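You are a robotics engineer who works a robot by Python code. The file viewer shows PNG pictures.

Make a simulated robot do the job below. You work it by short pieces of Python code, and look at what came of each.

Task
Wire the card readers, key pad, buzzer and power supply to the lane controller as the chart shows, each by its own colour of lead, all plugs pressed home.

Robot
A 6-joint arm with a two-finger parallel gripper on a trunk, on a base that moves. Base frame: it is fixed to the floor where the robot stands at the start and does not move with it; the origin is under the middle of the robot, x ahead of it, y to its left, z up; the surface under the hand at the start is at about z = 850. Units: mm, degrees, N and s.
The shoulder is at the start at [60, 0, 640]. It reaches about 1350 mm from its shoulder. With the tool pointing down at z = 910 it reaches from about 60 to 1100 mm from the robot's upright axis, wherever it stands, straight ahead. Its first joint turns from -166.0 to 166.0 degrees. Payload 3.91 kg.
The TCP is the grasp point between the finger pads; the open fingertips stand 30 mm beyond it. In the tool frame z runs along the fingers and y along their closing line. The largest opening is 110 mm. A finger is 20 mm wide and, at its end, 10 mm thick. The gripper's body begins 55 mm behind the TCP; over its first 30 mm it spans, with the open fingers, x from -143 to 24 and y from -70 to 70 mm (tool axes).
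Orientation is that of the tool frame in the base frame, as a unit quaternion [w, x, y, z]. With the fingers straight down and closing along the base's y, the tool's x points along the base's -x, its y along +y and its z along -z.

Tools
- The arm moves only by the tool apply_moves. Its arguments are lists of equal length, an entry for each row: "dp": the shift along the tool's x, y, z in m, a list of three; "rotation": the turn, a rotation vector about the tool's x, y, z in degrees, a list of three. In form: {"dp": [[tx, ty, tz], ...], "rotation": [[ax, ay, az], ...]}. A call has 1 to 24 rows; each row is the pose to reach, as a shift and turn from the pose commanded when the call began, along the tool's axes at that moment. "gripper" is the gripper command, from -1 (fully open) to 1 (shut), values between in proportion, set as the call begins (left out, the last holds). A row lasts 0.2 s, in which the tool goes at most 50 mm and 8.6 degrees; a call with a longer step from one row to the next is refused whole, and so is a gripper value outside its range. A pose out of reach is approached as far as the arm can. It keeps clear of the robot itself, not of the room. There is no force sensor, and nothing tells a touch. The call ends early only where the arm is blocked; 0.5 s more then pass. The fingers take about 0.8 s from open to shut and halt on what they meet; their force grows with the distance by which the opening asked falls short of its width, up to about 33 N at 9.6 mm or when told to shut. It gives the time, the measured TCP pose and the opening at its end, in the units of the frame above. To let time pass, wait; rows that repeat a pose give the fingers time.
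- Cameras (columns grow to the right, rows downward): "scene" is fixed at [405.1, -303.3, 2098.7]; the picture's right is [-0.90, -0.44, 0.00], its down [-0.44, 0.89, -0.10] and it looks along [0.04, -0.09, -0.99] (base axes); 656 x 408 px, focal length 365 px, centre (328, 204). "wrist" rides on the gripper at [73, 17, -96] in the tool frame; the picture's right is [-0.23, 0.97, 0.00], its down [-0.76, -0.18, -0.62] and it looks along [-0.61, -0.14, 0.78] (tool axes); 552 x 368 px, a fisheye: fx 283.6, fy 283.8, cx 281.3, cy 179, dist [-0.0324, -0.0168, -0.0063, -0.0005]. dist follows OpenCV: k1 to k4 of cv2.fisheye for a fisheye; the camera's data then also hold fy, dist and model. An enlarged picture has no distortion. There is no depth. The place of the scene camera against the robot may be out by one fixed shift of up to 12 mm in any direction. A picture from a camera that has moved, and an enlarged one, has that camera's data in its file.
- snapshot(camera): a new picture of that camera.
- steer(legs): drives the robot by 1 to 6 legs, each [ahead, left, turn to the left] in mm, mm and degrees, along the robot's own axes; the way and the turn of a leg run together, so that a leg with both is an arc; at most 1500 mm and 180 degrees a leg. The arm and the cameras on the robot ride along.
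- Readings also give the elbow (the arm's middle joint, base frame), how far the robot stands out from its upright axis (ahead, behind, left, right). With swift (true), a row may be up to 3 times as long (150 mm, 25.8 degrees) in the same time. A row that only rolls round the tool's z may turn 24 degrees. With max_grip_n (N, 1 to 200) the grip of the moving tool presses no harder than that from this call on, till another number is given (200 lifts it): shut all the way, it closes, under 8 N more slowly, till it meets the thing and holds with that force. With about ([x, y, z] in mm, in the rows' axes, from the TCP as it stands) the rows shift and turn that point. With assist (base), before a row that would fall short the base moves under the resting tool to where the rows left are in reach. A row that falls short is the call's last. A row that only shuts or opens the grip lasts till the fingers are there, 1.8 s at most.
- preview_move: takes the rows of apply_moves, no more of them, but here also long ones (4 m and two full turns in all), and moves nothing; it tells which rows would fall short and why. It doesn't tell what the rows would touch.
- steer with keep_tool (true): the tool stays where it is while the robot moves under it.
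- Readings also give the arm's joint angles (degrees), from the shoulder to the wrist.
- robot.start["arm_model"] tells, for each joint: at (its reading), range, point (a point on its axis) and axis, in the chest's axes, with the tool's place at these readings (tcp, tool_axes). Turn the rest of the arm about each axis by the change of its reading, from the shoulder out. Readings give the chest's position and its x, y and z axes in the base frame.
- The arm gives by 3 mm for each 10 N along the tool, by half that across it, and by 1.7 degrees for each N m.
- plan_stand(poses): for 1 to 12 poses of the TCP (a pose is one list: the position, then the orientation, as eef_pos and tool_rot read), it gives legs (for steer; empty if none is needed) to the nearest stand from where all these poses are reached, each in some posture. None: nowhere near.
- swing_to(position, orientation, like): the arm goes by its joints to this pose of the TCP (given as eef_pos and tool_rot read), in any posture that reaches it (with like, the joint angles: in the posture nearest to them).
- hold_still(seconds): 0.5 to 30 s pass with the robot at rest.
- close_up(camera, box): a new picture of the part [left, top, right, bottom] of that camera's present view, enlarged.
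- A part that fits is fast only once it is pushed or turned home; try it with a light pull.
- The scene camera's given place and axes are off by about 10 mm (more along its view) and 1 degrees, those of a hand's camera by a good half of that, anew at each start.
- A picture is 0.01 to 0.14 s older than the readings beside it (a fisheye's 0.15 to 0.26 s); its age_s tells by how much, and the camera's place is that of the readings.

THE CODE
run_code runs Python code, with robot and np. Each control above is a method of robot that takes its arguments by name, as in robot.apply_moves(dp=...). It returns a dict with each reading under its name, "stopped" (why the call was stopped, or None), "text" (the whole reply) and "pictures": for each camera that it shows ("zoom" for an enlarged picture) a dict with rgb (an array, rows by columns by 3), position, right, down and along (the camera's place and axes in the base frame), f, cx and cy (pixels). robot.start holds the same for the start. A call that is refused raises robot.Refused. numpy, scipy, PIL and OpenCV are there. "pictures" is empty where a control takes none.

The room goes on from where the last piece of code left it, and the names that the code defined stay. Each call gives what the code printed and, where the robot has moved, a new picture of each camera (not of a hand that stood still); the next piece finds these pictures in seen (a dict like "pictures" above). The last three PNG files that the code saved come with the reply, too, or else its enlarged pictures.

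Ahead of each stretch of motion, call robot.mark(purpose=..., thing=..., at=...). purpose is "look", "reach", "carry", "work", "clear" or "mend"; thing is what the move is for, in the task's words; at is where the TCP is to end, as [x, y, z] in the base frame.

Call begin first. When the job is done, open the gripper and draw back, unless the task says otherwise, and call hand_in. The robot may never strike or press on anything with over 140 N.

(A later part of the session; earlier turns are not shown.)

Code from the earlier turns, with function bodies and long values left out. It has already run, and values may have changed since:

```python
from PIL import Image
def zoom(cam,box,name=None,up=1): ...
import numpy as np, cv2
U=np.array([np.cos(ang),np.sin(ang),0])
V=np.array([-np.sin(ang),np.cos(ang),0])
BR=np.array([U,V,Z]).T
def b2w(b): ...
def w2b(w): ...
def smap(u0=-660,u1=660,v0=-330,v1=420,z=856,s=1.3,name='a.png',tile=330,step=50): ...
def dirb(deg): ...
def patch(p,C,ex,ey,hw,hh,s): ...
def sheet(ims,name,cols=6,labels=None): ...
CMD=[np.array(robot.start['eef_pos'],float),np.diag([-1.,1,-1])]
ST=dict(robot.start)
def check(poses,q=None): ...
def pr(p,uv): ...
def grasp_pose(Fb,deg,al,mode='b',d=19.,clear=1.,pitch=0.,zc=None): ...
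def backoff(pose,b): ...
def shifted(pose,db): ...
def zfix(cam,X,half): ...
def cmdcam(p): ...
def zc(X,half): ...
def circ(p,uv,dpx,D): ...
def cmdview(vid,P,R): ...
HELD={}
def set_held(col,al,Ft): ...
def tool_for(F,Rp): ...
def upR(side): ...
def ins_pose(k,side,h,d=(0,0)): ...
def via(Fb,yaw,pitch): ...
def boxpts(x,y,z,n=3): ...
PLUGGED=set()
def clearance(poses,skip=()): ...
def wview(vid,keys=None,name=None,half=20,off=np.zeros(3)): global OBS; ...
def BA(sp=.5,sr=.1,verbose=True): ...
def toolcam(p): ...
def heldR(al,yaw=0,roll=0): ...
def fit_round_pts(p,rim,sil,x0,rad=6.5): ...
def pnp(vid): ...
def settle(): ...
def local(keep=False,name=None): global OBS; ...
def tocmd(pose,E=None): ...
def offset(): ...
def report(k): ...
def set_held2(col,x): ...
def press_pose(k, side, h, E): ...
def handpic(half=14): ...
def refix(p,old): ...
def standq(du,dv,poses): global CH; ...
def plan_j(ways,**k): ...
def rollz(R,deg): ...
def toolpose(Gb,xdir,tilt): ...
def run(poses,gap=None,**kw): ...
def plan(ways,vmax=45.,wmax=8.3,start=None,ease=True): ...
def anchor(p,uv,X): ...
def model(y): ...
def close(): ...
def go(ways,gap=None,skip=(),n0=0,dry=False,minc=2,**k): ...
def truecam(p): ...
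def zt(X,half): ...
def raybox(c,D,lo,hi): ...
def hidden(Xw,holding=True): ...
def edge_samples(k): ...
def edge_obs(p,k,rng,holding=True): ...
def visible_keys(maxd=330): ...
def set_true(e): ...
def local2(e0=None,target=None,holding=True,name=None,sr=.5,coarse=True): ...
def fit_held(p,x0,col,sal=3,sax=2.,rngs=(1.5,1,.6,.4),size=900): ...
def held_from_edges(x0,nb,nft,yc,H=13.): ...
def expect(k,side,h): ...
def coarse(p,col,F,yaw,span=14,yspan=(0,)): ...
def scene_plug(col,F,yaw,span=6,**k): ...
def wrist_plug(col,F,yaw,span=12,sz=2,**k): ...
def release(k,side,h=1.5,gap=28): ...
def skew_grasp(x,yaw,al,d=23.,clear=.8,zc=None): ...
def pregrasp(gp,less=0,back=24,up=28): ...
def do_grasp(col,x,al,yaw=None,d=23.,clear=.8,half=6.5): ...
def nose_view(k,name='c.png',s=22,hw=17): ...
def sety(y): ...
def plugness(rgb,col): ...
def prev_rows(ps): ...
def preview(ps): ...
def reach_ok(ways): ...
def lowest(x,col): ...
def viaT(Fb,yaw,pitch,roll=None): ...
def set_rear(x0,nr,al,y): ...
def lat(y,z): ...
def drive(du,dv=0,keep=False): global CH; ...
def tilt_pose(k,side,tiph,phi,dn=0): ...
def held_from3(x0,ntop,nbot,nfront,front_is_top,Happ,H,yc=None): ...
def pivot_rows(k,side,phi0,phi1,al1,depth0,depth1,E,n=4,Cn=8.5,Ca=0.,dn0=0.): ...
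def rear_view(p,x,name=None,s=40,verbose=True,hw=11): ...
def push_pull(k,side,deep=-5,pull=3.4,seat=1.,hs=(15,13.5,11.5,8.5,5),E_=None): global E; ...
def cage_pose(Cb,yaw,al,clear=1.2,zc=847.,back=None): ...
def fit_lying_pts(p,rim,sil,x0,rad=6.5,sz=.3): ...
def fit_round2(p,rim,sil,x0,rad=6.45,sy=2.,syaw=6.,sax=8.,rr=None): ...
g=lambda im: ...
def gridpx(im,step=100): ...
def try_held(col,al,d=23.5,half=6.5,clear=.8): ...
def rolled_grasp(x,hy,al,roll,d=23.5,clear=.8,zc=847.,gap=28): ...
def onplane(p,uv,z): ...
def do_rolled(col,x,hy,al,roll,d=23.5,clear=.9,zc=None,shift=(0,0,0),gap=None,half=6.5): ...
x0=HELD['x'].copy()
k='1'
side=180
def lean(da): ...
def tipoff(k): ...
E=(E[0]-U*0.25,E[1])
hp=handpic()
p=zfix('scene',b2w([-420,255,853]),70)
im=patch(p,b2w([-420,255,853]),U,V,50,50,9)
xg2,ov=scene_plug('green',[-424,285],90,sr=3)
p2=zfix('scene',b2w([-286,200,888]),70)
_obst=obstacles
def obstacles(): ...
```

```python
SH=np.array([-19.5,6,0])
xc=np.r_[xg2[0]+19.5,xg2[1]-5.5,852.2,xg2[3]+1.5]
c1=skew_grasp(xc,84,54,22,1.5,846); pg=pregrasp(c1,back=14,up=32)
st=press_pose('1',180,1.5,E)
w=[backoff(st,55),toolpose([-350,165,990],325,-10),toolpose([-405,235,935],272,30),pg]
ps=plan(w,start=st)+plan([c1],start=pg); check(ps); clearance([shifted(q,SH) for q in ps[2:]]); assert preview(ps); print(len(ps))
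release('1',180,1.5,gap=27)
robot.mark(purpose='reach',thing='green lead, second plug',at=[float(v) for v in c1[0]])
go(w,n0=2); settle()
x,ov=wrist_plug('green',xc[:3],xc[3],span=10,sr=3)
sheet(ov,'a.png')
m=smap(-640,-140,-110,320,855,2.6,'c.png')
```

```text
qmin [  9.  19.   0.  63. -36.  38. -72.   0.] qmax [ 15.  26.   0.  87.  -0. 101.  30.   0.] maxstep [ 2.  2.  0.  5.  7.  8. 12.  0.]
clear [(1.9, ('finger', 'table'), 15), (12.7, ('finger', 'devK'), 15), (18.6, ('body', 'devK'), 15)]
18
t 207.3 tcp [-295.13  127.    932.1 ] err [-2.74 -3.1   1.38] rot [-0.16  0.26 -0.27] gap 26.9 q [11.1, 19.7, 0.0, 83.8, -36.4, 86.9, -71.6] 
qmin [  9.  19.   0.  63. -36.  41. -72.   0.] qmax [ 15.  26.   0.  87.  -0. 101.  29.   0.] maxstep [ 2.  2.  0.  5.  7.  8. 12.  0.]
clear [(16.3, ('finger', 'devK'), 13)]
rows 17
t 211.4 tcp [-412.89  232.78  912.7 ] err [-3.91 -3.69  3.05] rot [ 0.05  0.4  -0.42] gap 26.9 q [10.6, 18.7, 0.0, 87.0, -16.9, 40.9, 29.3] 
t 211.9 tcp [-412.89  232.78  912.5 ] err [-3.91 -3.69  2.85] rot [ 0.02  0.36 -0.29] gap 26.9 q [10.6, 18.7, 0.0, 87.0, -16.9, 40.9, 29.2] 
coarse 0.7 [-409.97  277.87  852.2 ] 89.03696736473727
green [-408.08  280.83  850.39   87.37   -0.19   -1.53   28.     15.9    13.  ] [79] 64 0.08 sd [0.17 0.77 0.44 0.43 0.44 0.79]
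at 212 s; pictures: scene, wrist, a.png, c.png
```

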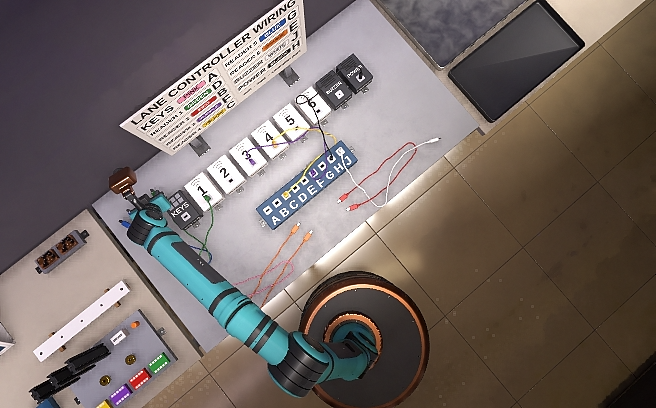

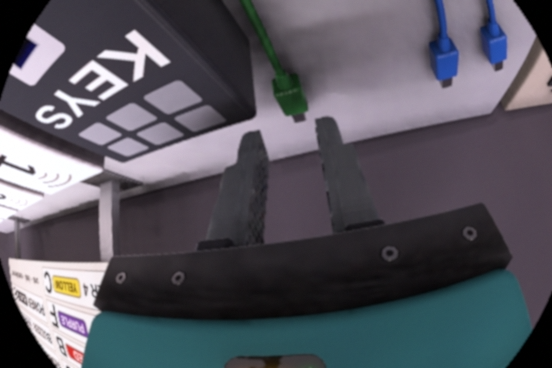

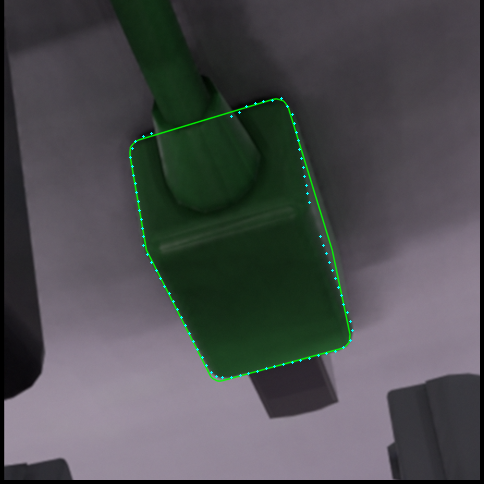

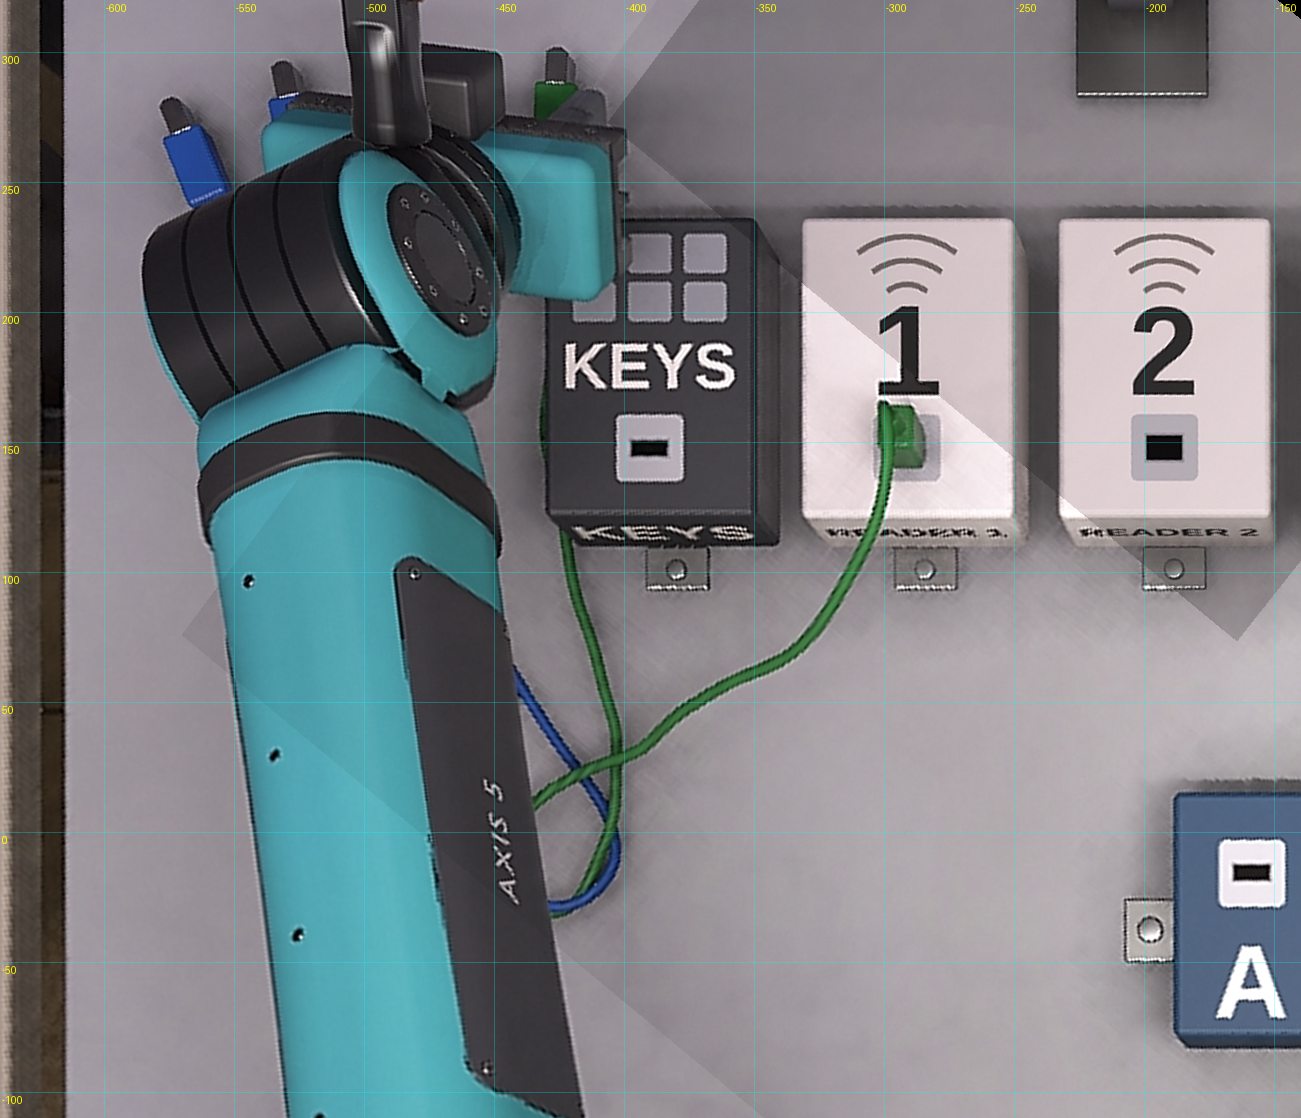

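```python
x,ov=wrist_plug('green',[x[0],x[1]-1.5,851.6],x[3],span=4,sr=3,sz=.2)
c1=skew_grasp(x,85,54,22,1.3,845.8)
xm=np.r_[x[0]-36,x[1]-3,x[2],82]; xe=np.r_[x[0]-58,x[1]-6,x[2],78]
cm=skew_grasp(xm,82,46,23,1.3,845.8); c2=skew_grasp(xe,78,34,24,1.1,845.8)
p1=plan([shifted(backoff(c1,6),[0,0,6]),c1],vmax=17,wmax=3); p2=plan([cm,c2],start=c1,vmax=16,wmax=5)
check(p1+p2); assert preview(p1+p2); clearance([shifted(q,SH) for q in p1+p2]); print(len(p1),len(p2))
run(p1); run(p2,gap=19); settle()
x,ov=wrist_plug('green',xe[:3],82,span=8,sr=5,sz=.3,sp=2); 
p=zc(b2w(xe[:3])-14*dirb(80),30); sheet(ov+[cv2.resize(p['rgb'],(700,700))],'a.png')
cor=w2b(CMD[0]+CMD[1]@[10,0,30]); print('d',(x[:2]-cor[:2])@(dirb(78)@BR)[:2],'lat',(x[:2]-cor[:2])@(dirb(168)@BR)[:2])
```

```text
coarse 0.78 [-408.08  279.33  851.6 ] 87.37460965546921
green [-408.2   279.28  851.43   86.77    0.31   -3.01   28.     15.9    13.  ] [80] 65 0.14 sd [0.16 0.36 0.19 0.43 0.4  0.85]
qmin [  3.  20.   0.  87. -66.  29.  28.   0.] qmax [ 11.  21.   0.  96. -17.  40.  82.   0.] maxstep [ 1.  1.  0.  2. 11.  2. 12.  0.]
clear [(1.3, ('finger', 'table'), 10), (3.7, ('cam', 'table'), 10), (4.7, ('body', 'devK'), 8), (8.8, ('finger', 'devK'), 2)]
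4 7
t 213.1 tcp [-413.85  244.51  879.8 ] err [-3.52 -3.31  2.55] rot [-0.45  0.51 -0.11] gap 26.9 q [10.9, 20.5, 0.0, 87.8, -16.6, 38.3, 28.4] 
t 215.8 tcp [-476.71  226.84  875.8 ] err [-1.51 -4.11  3.83] rot [-0.03  0.23 -0.36] gap 19.0 q [3.1, 19.0, 0.0, 96.2, -65.1, 29.9, 82.2] 
t 216.3 tcp [-476.66  226.97  875.8 ] err [-1.46 -3.97  3.83] rot [-0.03  0.23 -0.36] gap 19.0 q [3.1, 19.0, 0.0, 96.2, -65.1, 29.9, 82.1] 
coarse 0.54 [-462.2   281.28  851.43] 82
green [-462.32  276.14  852.65   75.62   -0.6     0.2    28.     15.9    13.  ] [82] 75 0.1 sd [0.32 1.21 0.16 0.35 0.5  0.69]
d 27.60509647643293 lat -3.2046362269656155
at 216 s; pictures: scene, wrist, a.png
```

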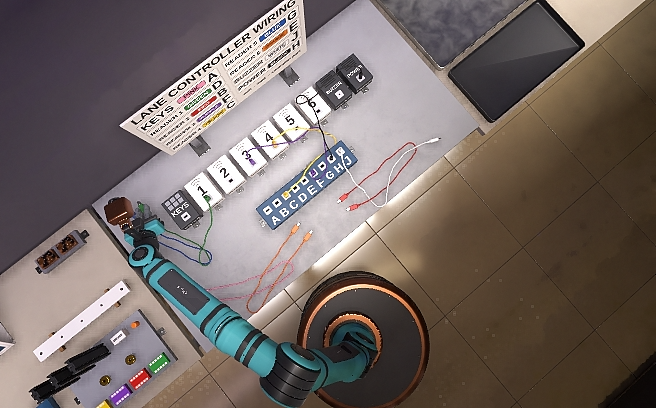

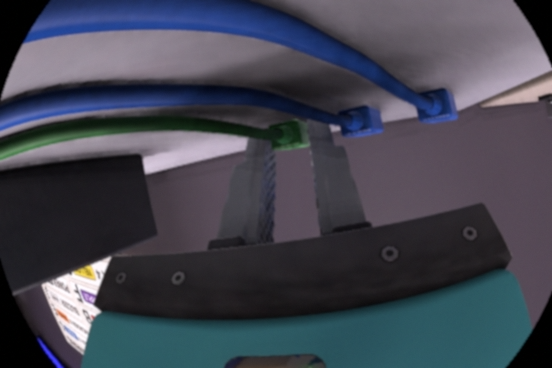

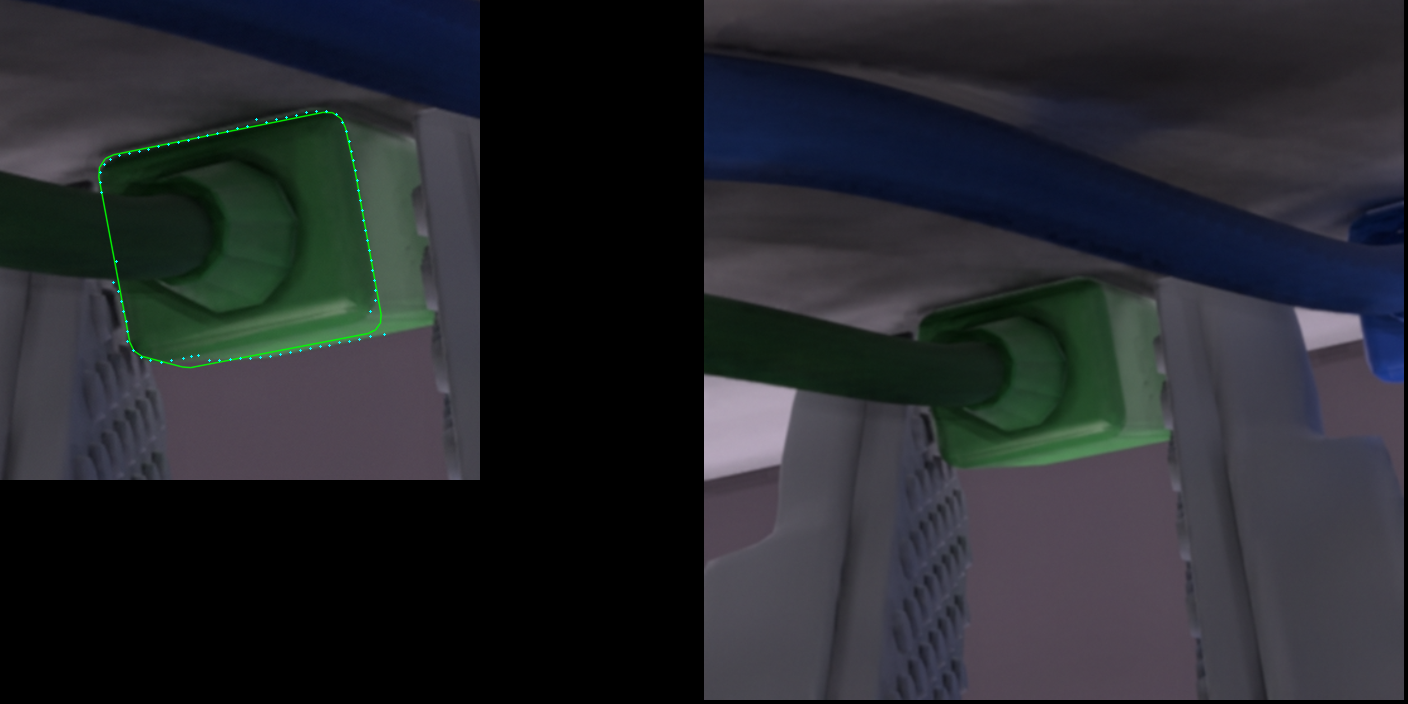

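```python
C=cor[:2]+4.5*(dirb(90)@BR)[:2]
gp=grasp_pose(C,81,34.3,d=0,clear=1.1,zc=845.8)
ps=plan([gp],vmax=5,wmax=3); assert preview(ps); clearance([shifted(q,SH) for q in ps])
run(ps); close(); settle()
try_held('green',34.3,d=24,clear=1.1); x0=HELD['x'].copy()
hp=handpic(); im=rear_view(hp,x0,'b.png',s=36)
```

```text
clear [(1.3, ('finger', 'table'), 2), (3.9, ('cam', 'table'), 0), (12.5, ('body', 'devK'), 2)]
t 217.4 tcp [-476.57  232.16  875.2 ] err [-2.38 -3.23  3.13] rot [-0.24  0.25 -0.3 ] gap 19.0 q [3.8, 18.9, 0.0, 96.2, -62.8, 26.9, 78.0] 
t 218.3 tcp [-476.37  232.69  875.2 ] err [-2.18 -2.7   3.13] rot [-0.01  0.43 -0.35] gap 15.1 q [3.9, 18.8, 0.0, 96.4, -63.6, 26.5, 78.9] 
t 218.8 tcp [-476.37  232.69  875.2 ] err [-2.18 -2.7   3.13] rot [-0.01  0.48 -0.2 ] gap 15.1 q [3.9, 18.8, 0.0, 96.4, -63.6, 26.5, 78.9] 
n edges at y -5.5 -3 : 7.76(5) 6.79(4) -6.51(12) -6.82(4) -7.15(3) -7.26(3)
n edges at y 3 5.2 : 7.82(7) 6.65(3) 5.90(5) 5.57(3) 5.24(4) 5.07(4) -6.60(5) -6.90(3)
y edges at n -5 -3 : 8.15(6) 8.57(5)
y edges at n 2 5 : -8.26(5) 7.90(3)
at 219 s; pictures: scene, wrist, b.png
```

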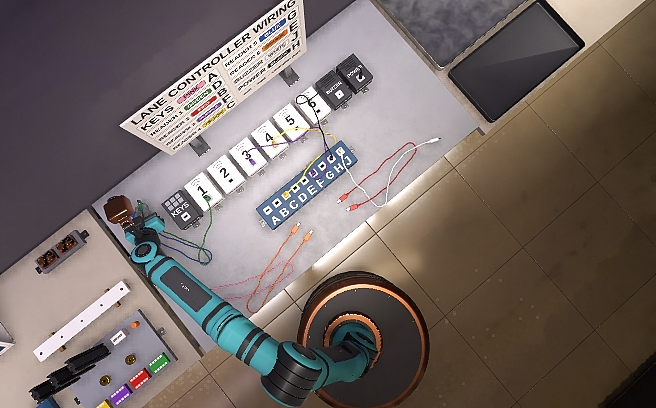

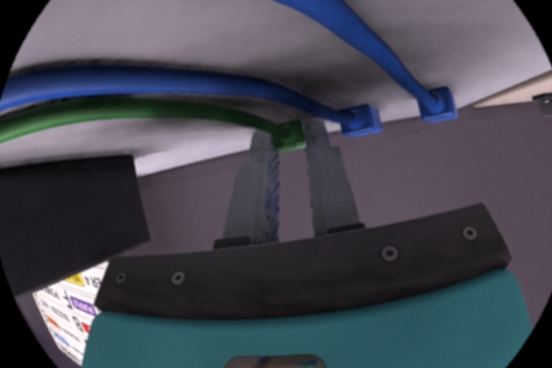

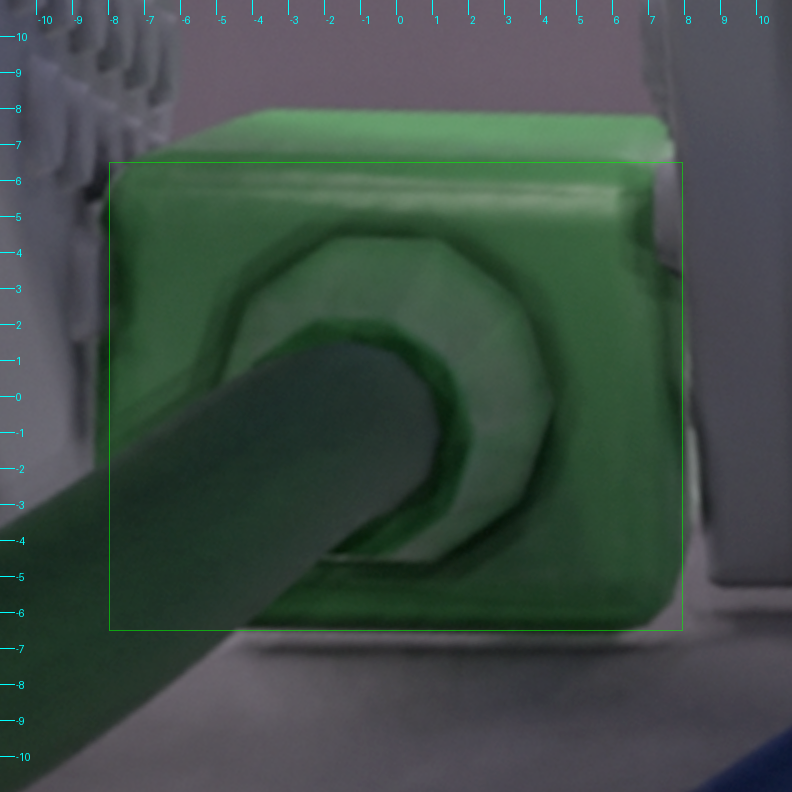

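```python
held_from3(x0,6.7,-6.55,7.8,True,13.0,13.0,yc=-.4); x0=HELD['x'].copy()
k='D'; side=180
Eg=(BR@np.array([-10,3.,-1]),np.eye(3))
tgt=tocmd(ins_pose(k,side,27,(0,-36)),Eg)
F0=w2b(CMD[0]+CMD[1]@HELD['F']); print(F0)
w=[via([F0[0]-1,F0[1]-4,895],83,4),via([-440,205,990],100,32),via([-335,85,1030],130,58),via([-190,-25,1015],160,78),via([-60,-68,965],177,88),tgt]
ps=plan(w); clearance([shifted(q,[-16,6,0]) for q in ps[1:]])
robot.mark(purpose='carry',thing='green plug to controller port D',at=[float(v) for v in tocmd(ins_pose(k,side,20),Eg)[0]])
go(w,n0=4); settle()
local2(np.r_[Eg[0],0,0,0],target=k,name='a.png'); report(k)
hp=handpic(); im=rear_view(hp,x0,'b.png',s=36)
m=smap(-640,100,-130,320,860,2.5,'c.png')
```

```text
cam [-139.76   12.93   12.67] depth shift -2.64 rear n 0.31 front n 0.5 alpha 34.72 F [-7.42 -0.4  43.98]
[-467.46  275.34  853.41]
clear [(17.2, ('finger', 'plugC'), 18)]
qmin [  5.  -1.   0.  71. -55.  27. -87.   0.] qmax [ 32.  19.   0. 106.   1.  99.  69.   0.] maxstep [ 3.  3.  0.  5. 21. 10. 22.  0.]
clear []
rows 20
t 223.5 tcp [-48.41 -64.   957.1 ] err [-2.72 -3.79  1.07] rot [-0.29  0.54 -0.01] gap 15.0 q [31.9, -0.3, 0.0, 106.0, -35.7, 72.5, -87.5] 
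t 224.0 tcp [-48.14 -63.88 956.8 ] err [-2.45 -3.67  0.77] rot [-0.29  0.54 -0.01] gap 15.0 q [31.9, -0.3, 0.0, 106.1, -35.7, 72.5, -87.4] 
true-cmd [-10.56   1.    -1.58] rot [ 0.31  0.48 -0.08] holes ['E', 'G', '5'] edges {'D': (15, 0.03), 'E': (45, 0.14), 'F': (18, 0.05), 'G': (35, 0.08), '3': (12, 0.16), '4': (23, 0.04), '5': (48, 0.03)} sd [0.05 0.04 0.12]
F-sock [ -0.72 -37.9   26.38] tip-sock [ -0.84 -37.83  12.88] tilt [-0.48  0.31] n 179.9
n edges at y -5.5 -3 : 7.40(9) 6.46(6)
n edges at y 3 5.2 : 6.46(5) 5.62(2) 4.65(5) -4.99(3) -6.51(5)
y edges at n -5 -3 : -7.96(4) 6.54(7) 8.35(24) 8.57(29) 8.79(5)
y edges at n 2 5 : -9.51(4) -8.60(4) -7.85(9) -7.68(7) -7.40(6) -6.40(2) 6.68(6) 6.96(5) 7.40(3) 7.51(2) 8.10(9)
at 224 s; pictures: scene, wrist, a.png, b.png, c.png
```

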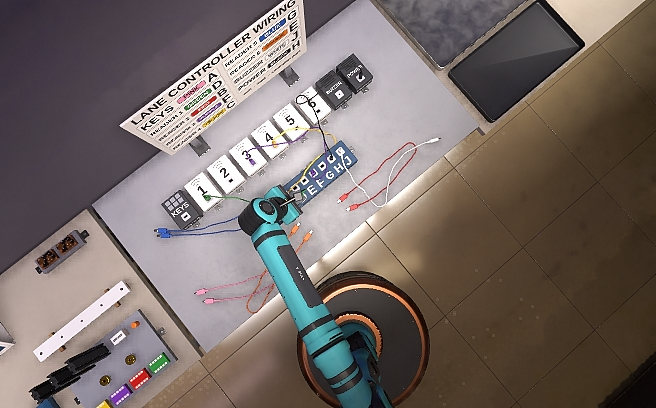

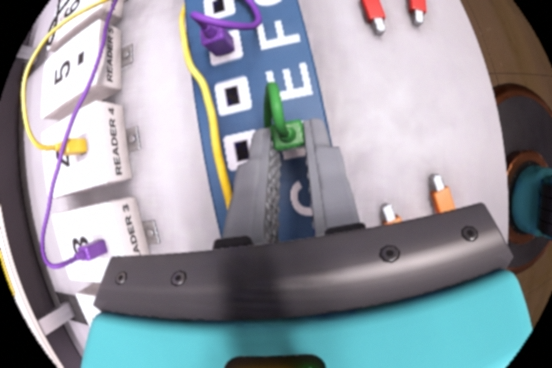

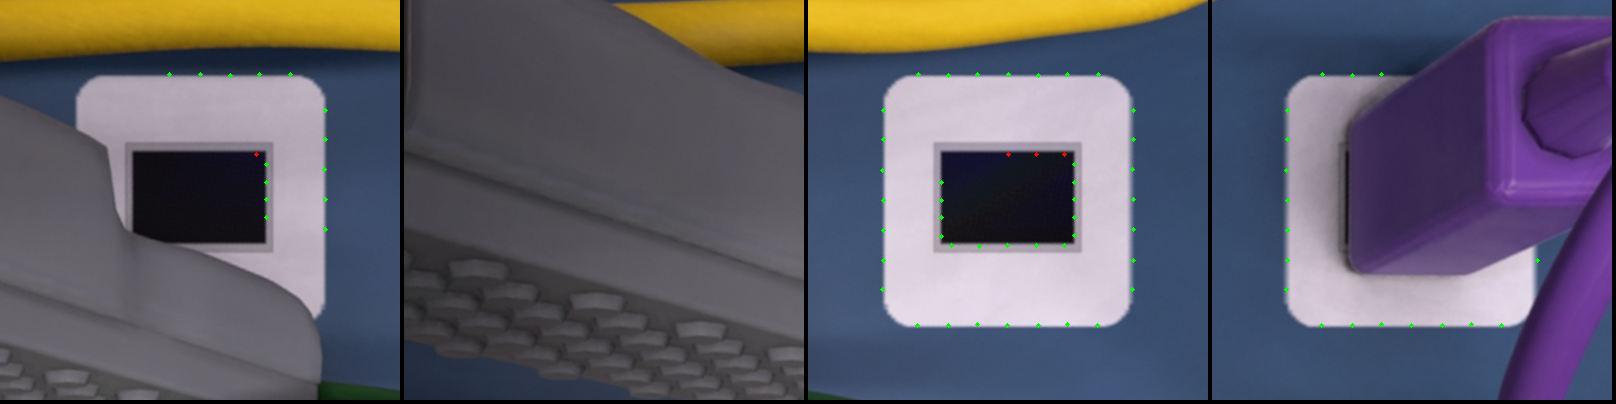

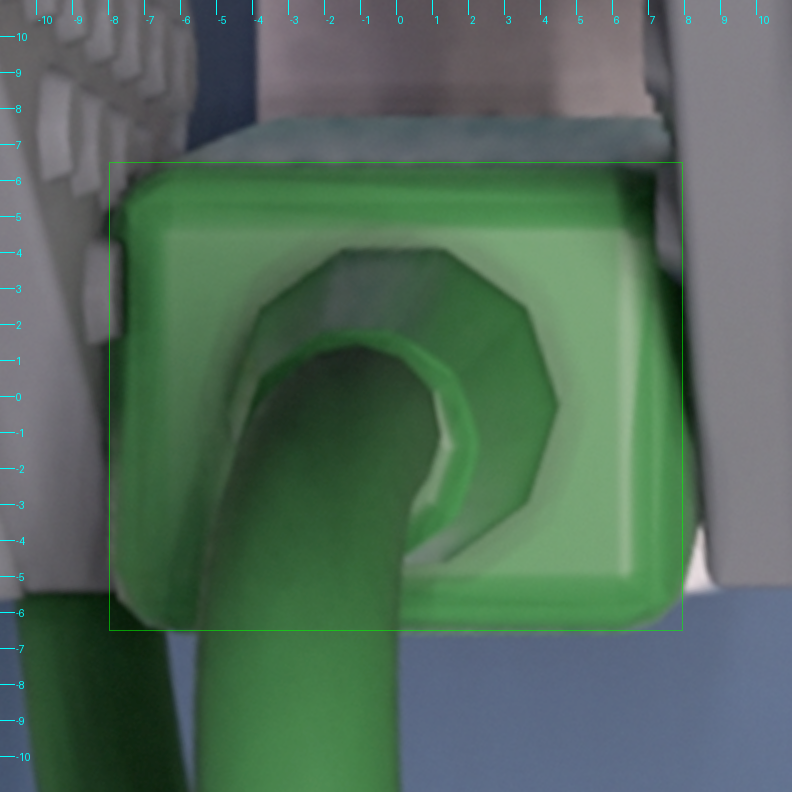

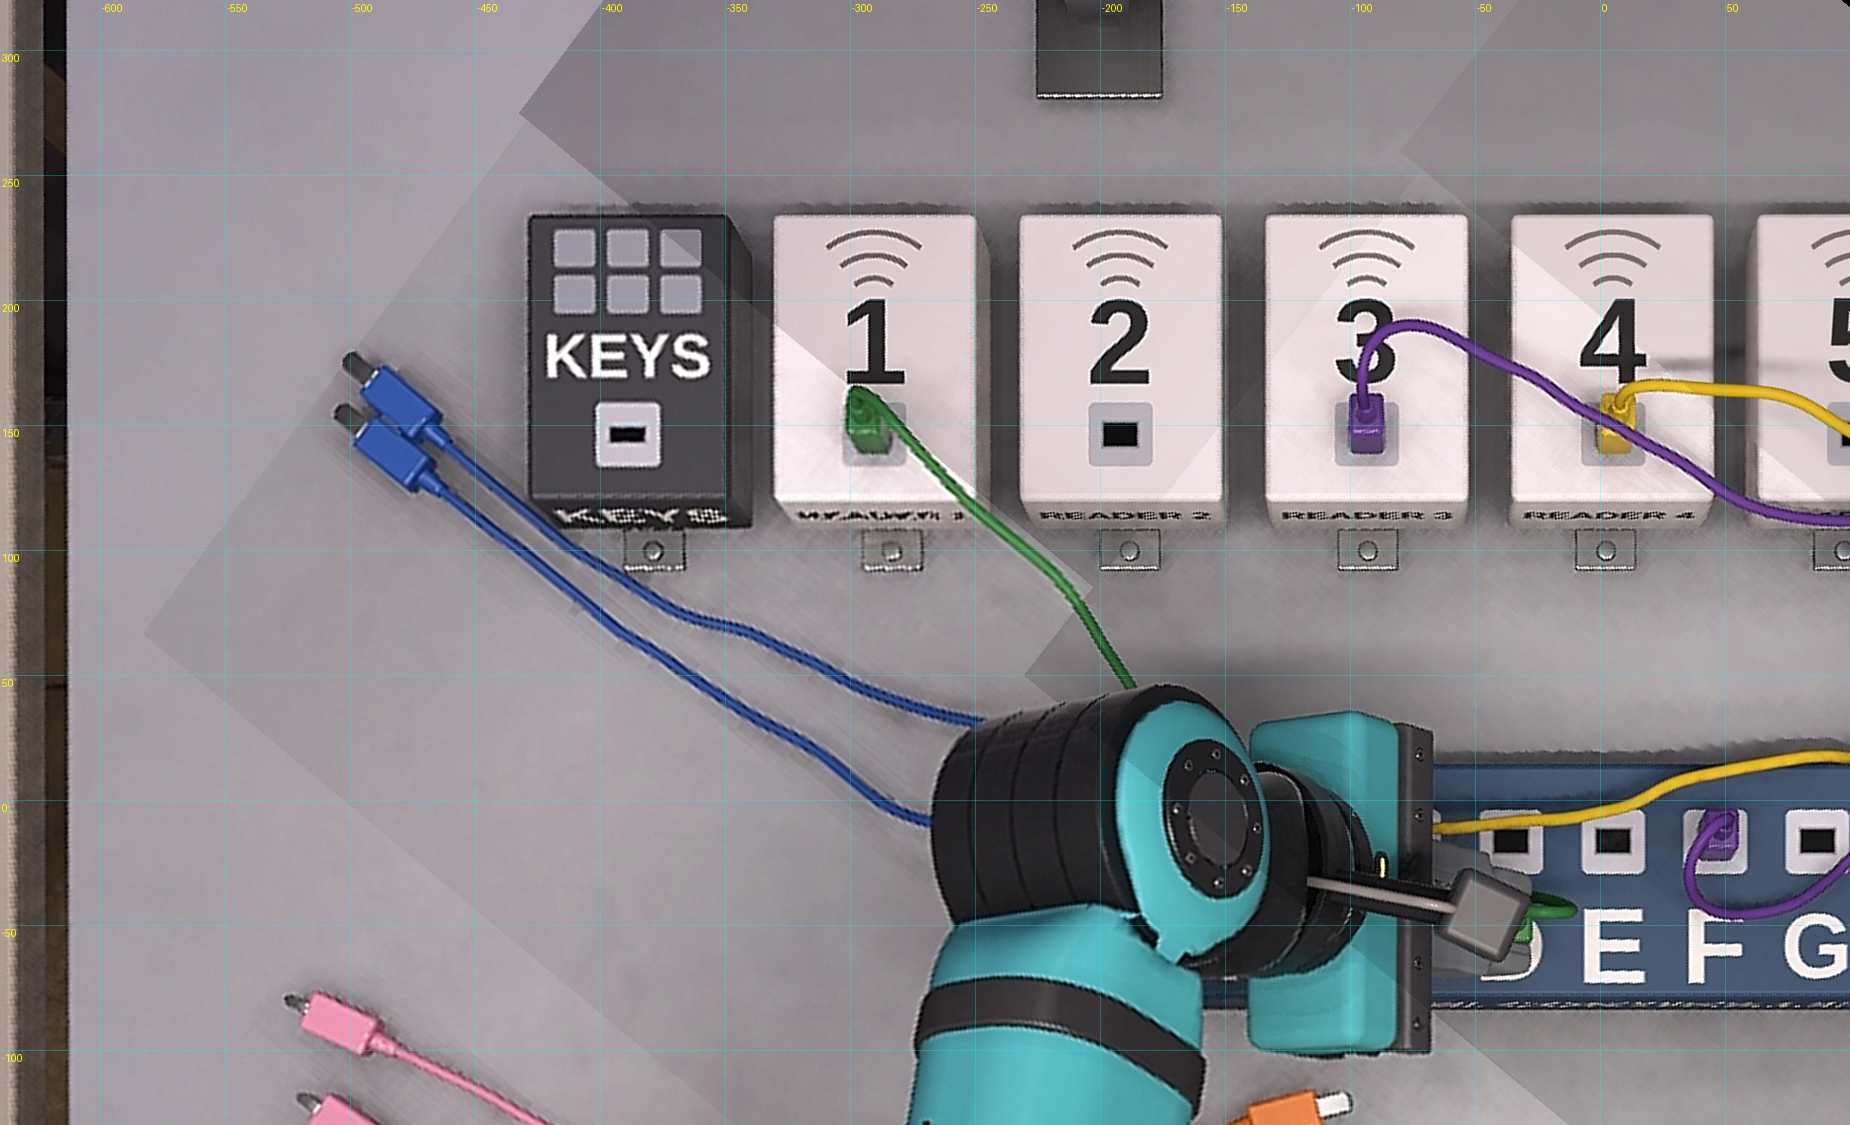

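```python
p=zoom('wrist',[190,50,370,260]); im=cv2.resize(p['rgb'],None,fx=2,fy=2,interpolation=cv2.INTER_CUBIC); Image.fromarray((255*(im/255.)**.7).astype(np.uint8)).save('a.png')
p2=zfix('scene',b2w([-50,-40,910]),70); Image.fromarray(patch(p2,b2w([-50,-40,910]),U,V,60,60,9)).save('b.png')
```

```text
at 224 s; pictures: a.png, b.png
```

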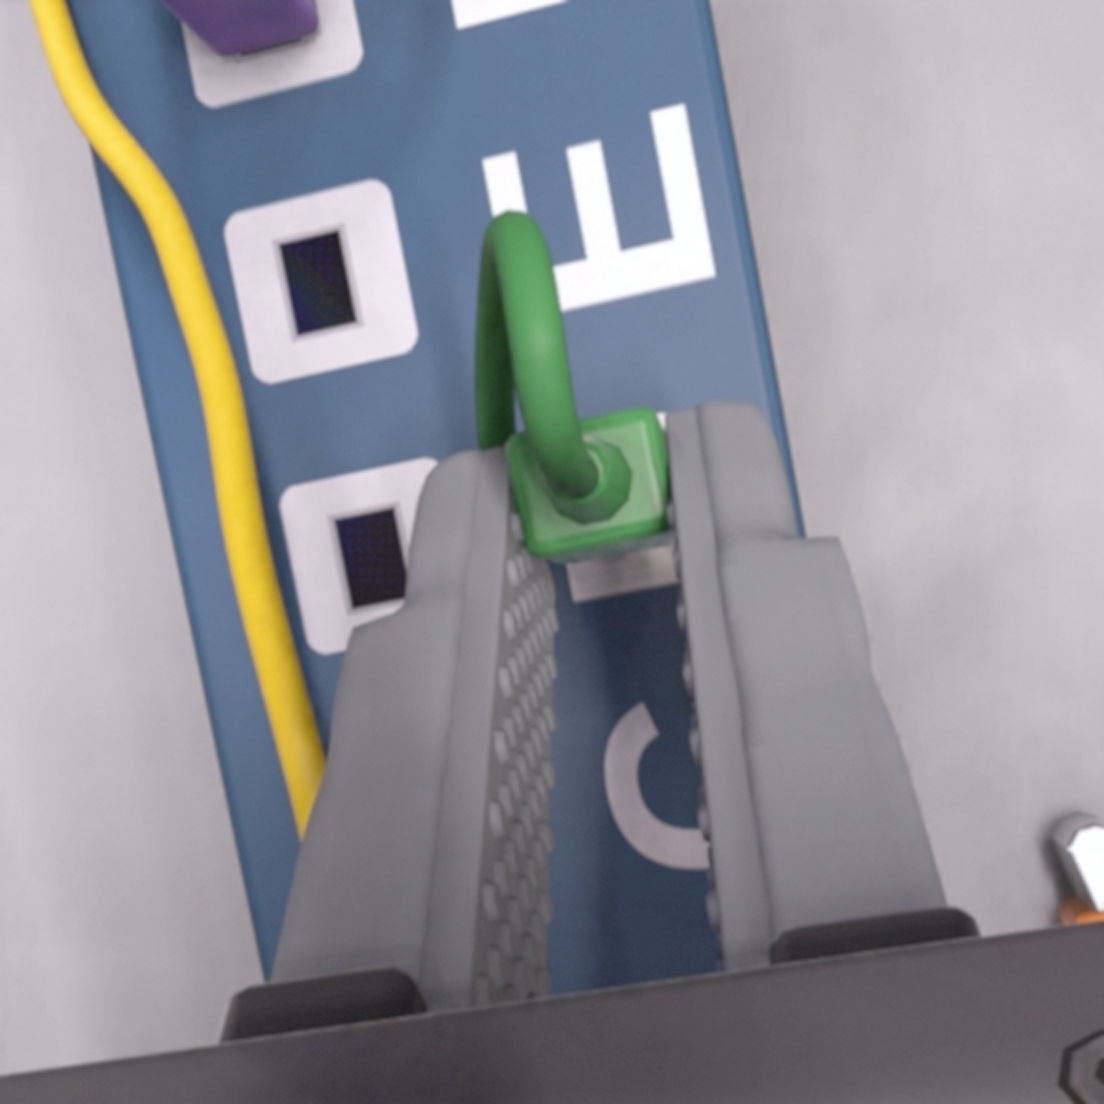

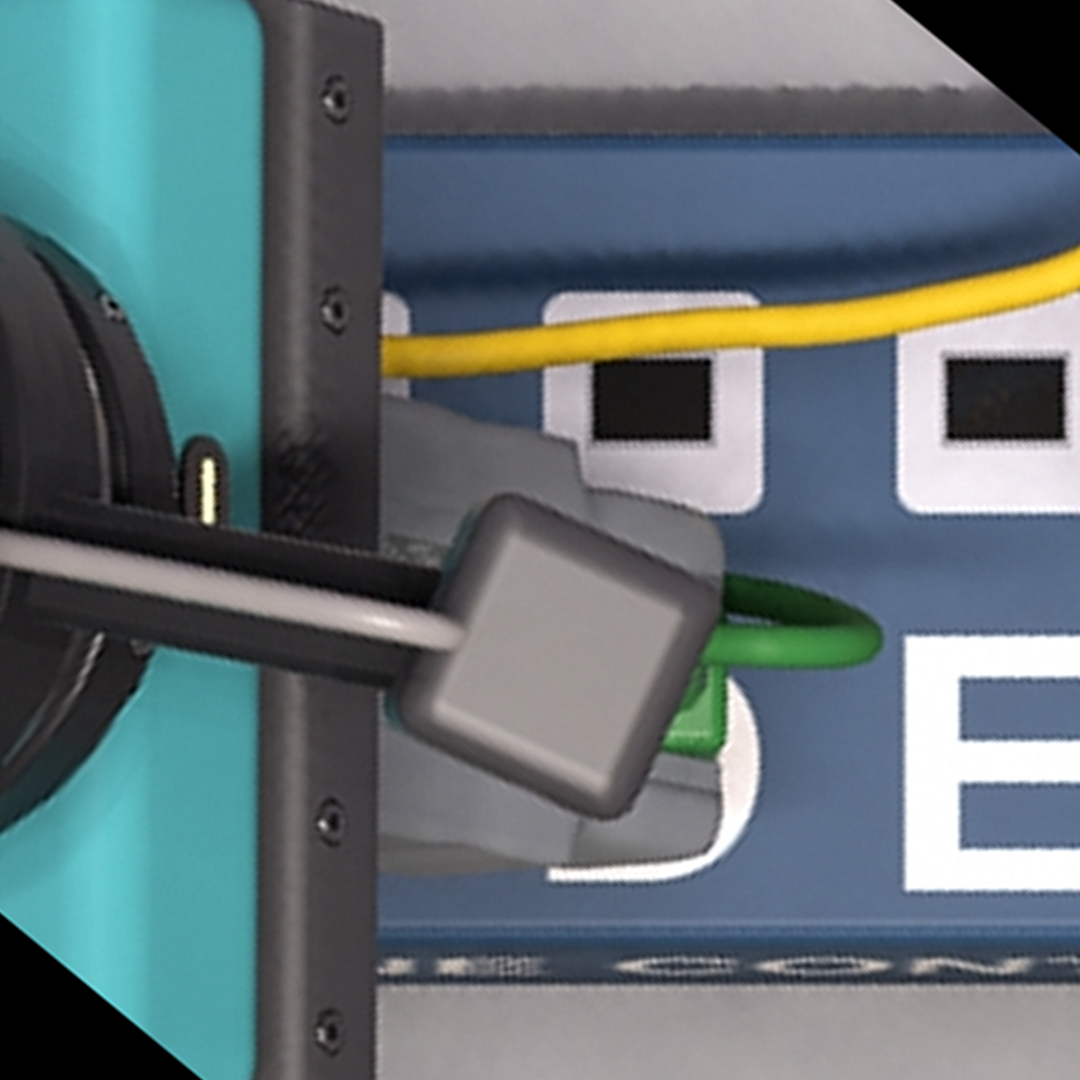

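```python
held_from_edges(x0,-6.52,7.75,0.1); sety(-.3); E=offset()
clearance([ins_pose(k,side,0)])
ps=plan([tocmd(ins_pose(k,side,18,(0,-22)),E),tocmd(ins_pose(k,side,17,(0,-5)),E),tocmd(ins_pose(k,side,16),E)],vmax=11); assert preview(ps)
run(ps); settle()
local2(target=k,name='a.png'); report(k); nose_view(k)
p=zoom('wrist',[190,50,370,260]); im=cv2.resize(p['rgb'],None,fx=2,fy=2,interpolation=cv2.INTER_CUBIC); Image.fromarray((255*(im/255.)**.7).astype(np.uint8)).save('b.png')
```

```text
rear n -0.02 front n 0.2 alpha 35.22 F [-7.59 -0.3  43.86]
clear [(2.3, ('finger', 'plugC'), 0), (4.6, ('bulge', 'ctrl'), 0), (8.4, ('finger', 'ctrl'), 0)]
t 225.4 tcp [-47.85 -25.53 947.1 ] err [-2.41 -3.51  1.78] rot [-0.29  0.38 -0.03] gap 15.0 q [31.2, 3.6, 0.0, 102.9, -37.0, 72.6, -86.3] 
t 226.0 tcp [-48.14 -25.11 947.1 ] err [-2.7  -3.09  1.78] rot [-0.19  0.32 -0.  ] gap 15.0 q [31.2, 3.7, 0.0, 102.9, -37.0, 72.6, -86.2] 
true-cmd [-9.72  2.71 -0.66] rot [ 0.09  0.3  -0.2 ] holes ['E', '5'] edges {'C': (3, 0.03), 'D': (4, 0.03), 'E': (45, 0.13), 'F': (22, 0.09), '3': (11, 0.13), '4': (22, 0.04), '5': (48, 0.03)} sd [0.08 0.04 0.15]
F-sock [ 0.9   1.63 16.93] tip-sock [0.94 1.58 3.43] tilt [ 0.18 -0.22] n 179.9
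at 226 s; pictures: scene, wrist, a.png, c.png, b.png
```

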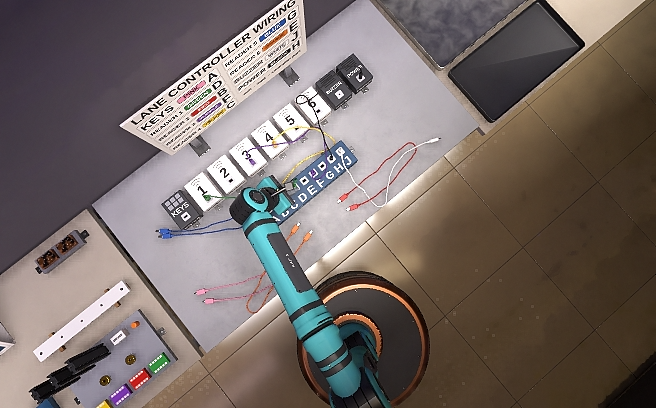

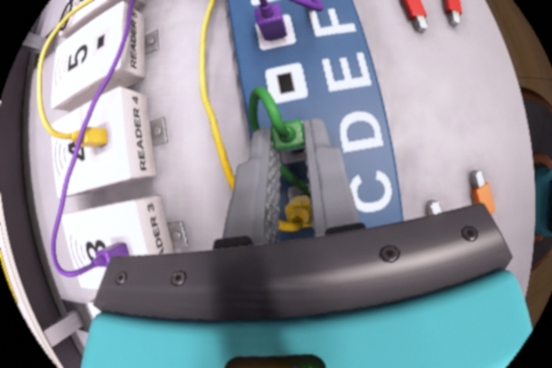

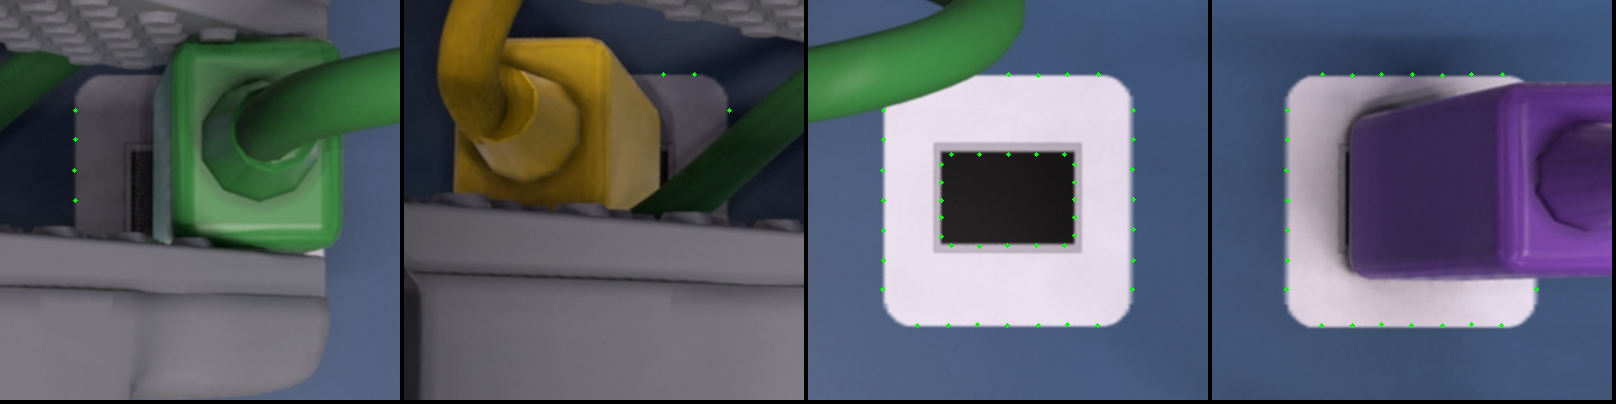

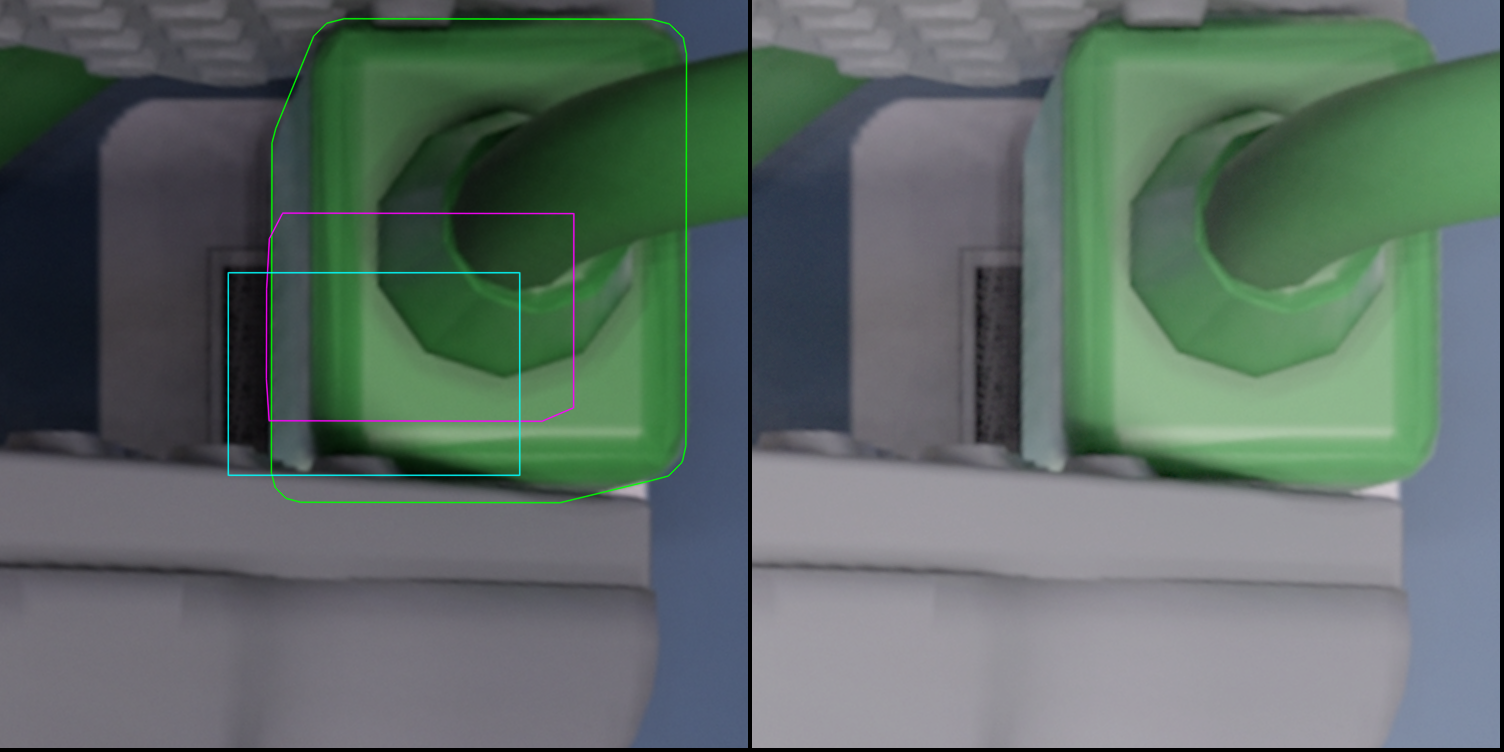

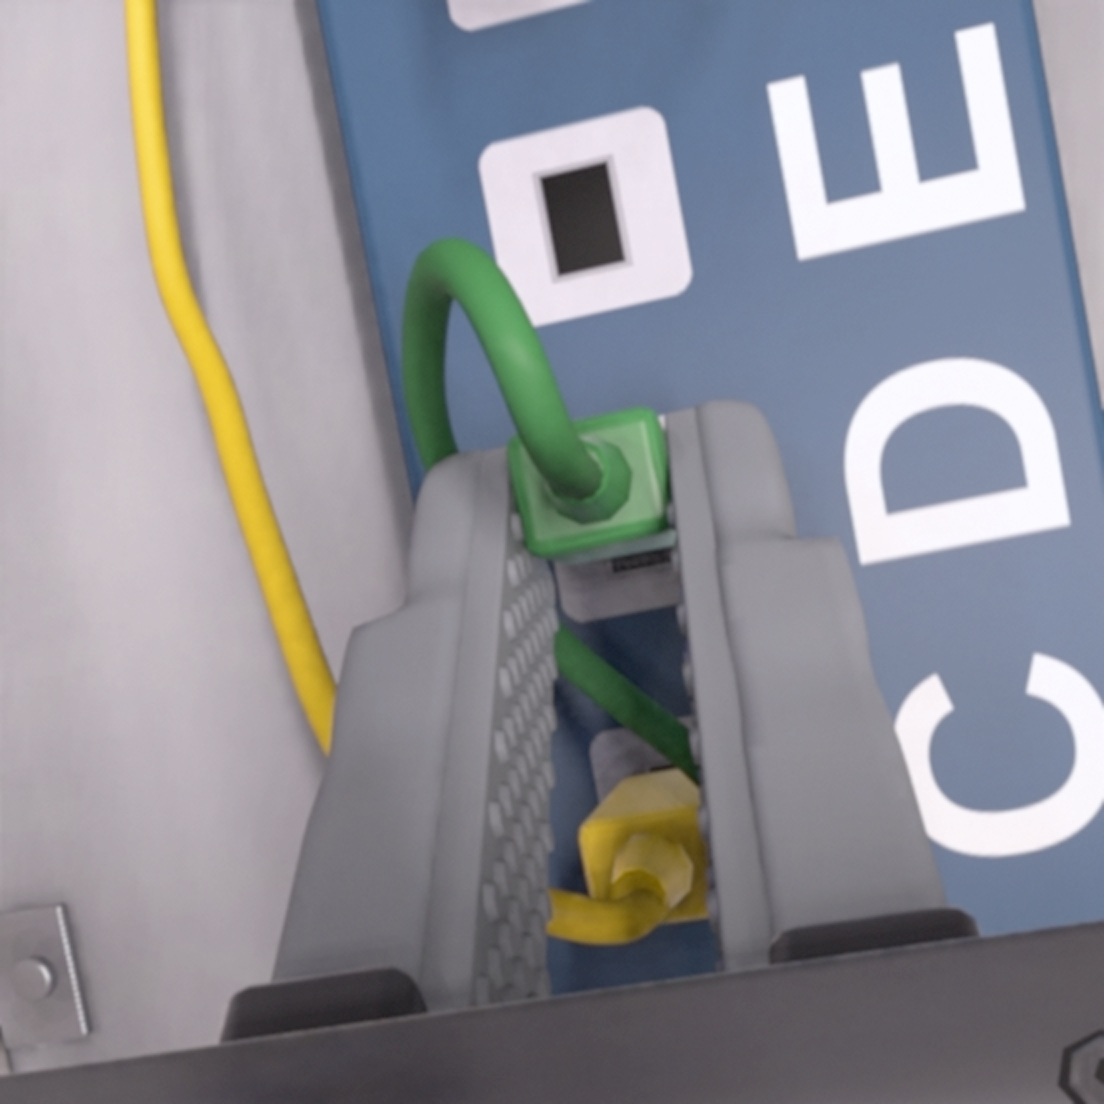

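```python
lean(1.3); E=offset()
robot.mark(purpose='work',thing='press green plug into port D',at=[float(v) for v in tocmd(ins_pose(k,side,0),E)[0]])
run([tocmd(ins_pose(k,side,15.2),E)]); settle()
local2(target=k); report(k); nose_view(k)
def enter(k,side,hs=(14.2,12.8,11)):
    global E
    z0=((np.array(ST['eef_pos'])-CMD[0])@BR)[2]; E=offset()
    run([tocmd(ins_pose(k,side,h),E) for h in hs]); settle(); local2(target=k); report(k)
    dz=((np.array(ST['eef_pos'])-CMD[0])@BR)[2]-z0; print('held back by',round(dz,2)); return dz
if np.hypot(*tipoff(k)[:2])<.5:
    h=push_pull(k,side,deep=-5,pull=3.6,hs=(13.5,11.5,8.5,5))
elif np.hypot(*tipoff(k)[:2])<1.1: enter(k,side); nose_view(k)
```

```text
t 226.8 tcp [-47.26 -26.36 945.1 ] err [-2.21 -2.52  1.02] rot [-0.2   0.56 -0.  ] gap 15.0 q [31.7, 3.5, 0.0, 103.0, -35.3, 72.2, -87.2] 
t 227.3 tcp [-47.09 -26.5  945.1 ] err [-2.04 -2.66  1.02] rot [-0.29  0.62 -0.03] gap 15.0 q [31.7, 3.5, 0.0, 103.0, -35.2, 72.2, -87.3] 
true-cmd [-9.58  2.48 -1.22] rot [ 0.03  0.52 -0.24] holes ['E', '5'] edges {'C': (3, 0.1), 'D': (3, 0.08), 'E': (44, 0.15), 'F': (21, 0.07), '3': (11, 0.16), '4': (22, 0.05), '5': (48, 0.03)} sd [0.08 0.05 0.18]
F-sock [ 0.07 -0.26 14.63] tip-sock [ 0.02 -0.27  1.13] tilt [-0.22 -0.06] n 180.0
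t 229.5 tcp [-47.34 -25.19 932.8 ] err [-2.08 -1.56 -0.18] rot [-0.13  0.52 -0.04] gap 15.0 q [31.6, 3.7, 0.0, 104.1, -35.8, 71.0, -86.1] 
t 230.0 tcp [-47.21 -25.24 932.9 ] err [-1.94 -1.61 -0.08] rot [-0.1   0.63  0.07] gap 15.0 q [31.7, 3.6, 0.0, 104.1, -35.6, 70.9, -86.3] 
true-cmd [-9.81  2.46 -2.84] rot [ 0.21  0.62 -0.25] holes ['E', '5'] edges {'C': (2, 0.15), 'D': (3, 0.06), 'E': (45, 0.14), 'F': (21, 0.07), '3': (9, 0.15), '4': (22, 0.05), '5': (48, 0.03)} sd [0.07 0.05 0.16]
F-sock [-0.27  0.04  1.97] tip-sock [ -0.29   0.09 -11.53] tilt [-0.1   0.18] n 180.0
seat height 1.97, pull stretch 1.63 mm
at 230 s; pictures: scene, wrist, c.png
```

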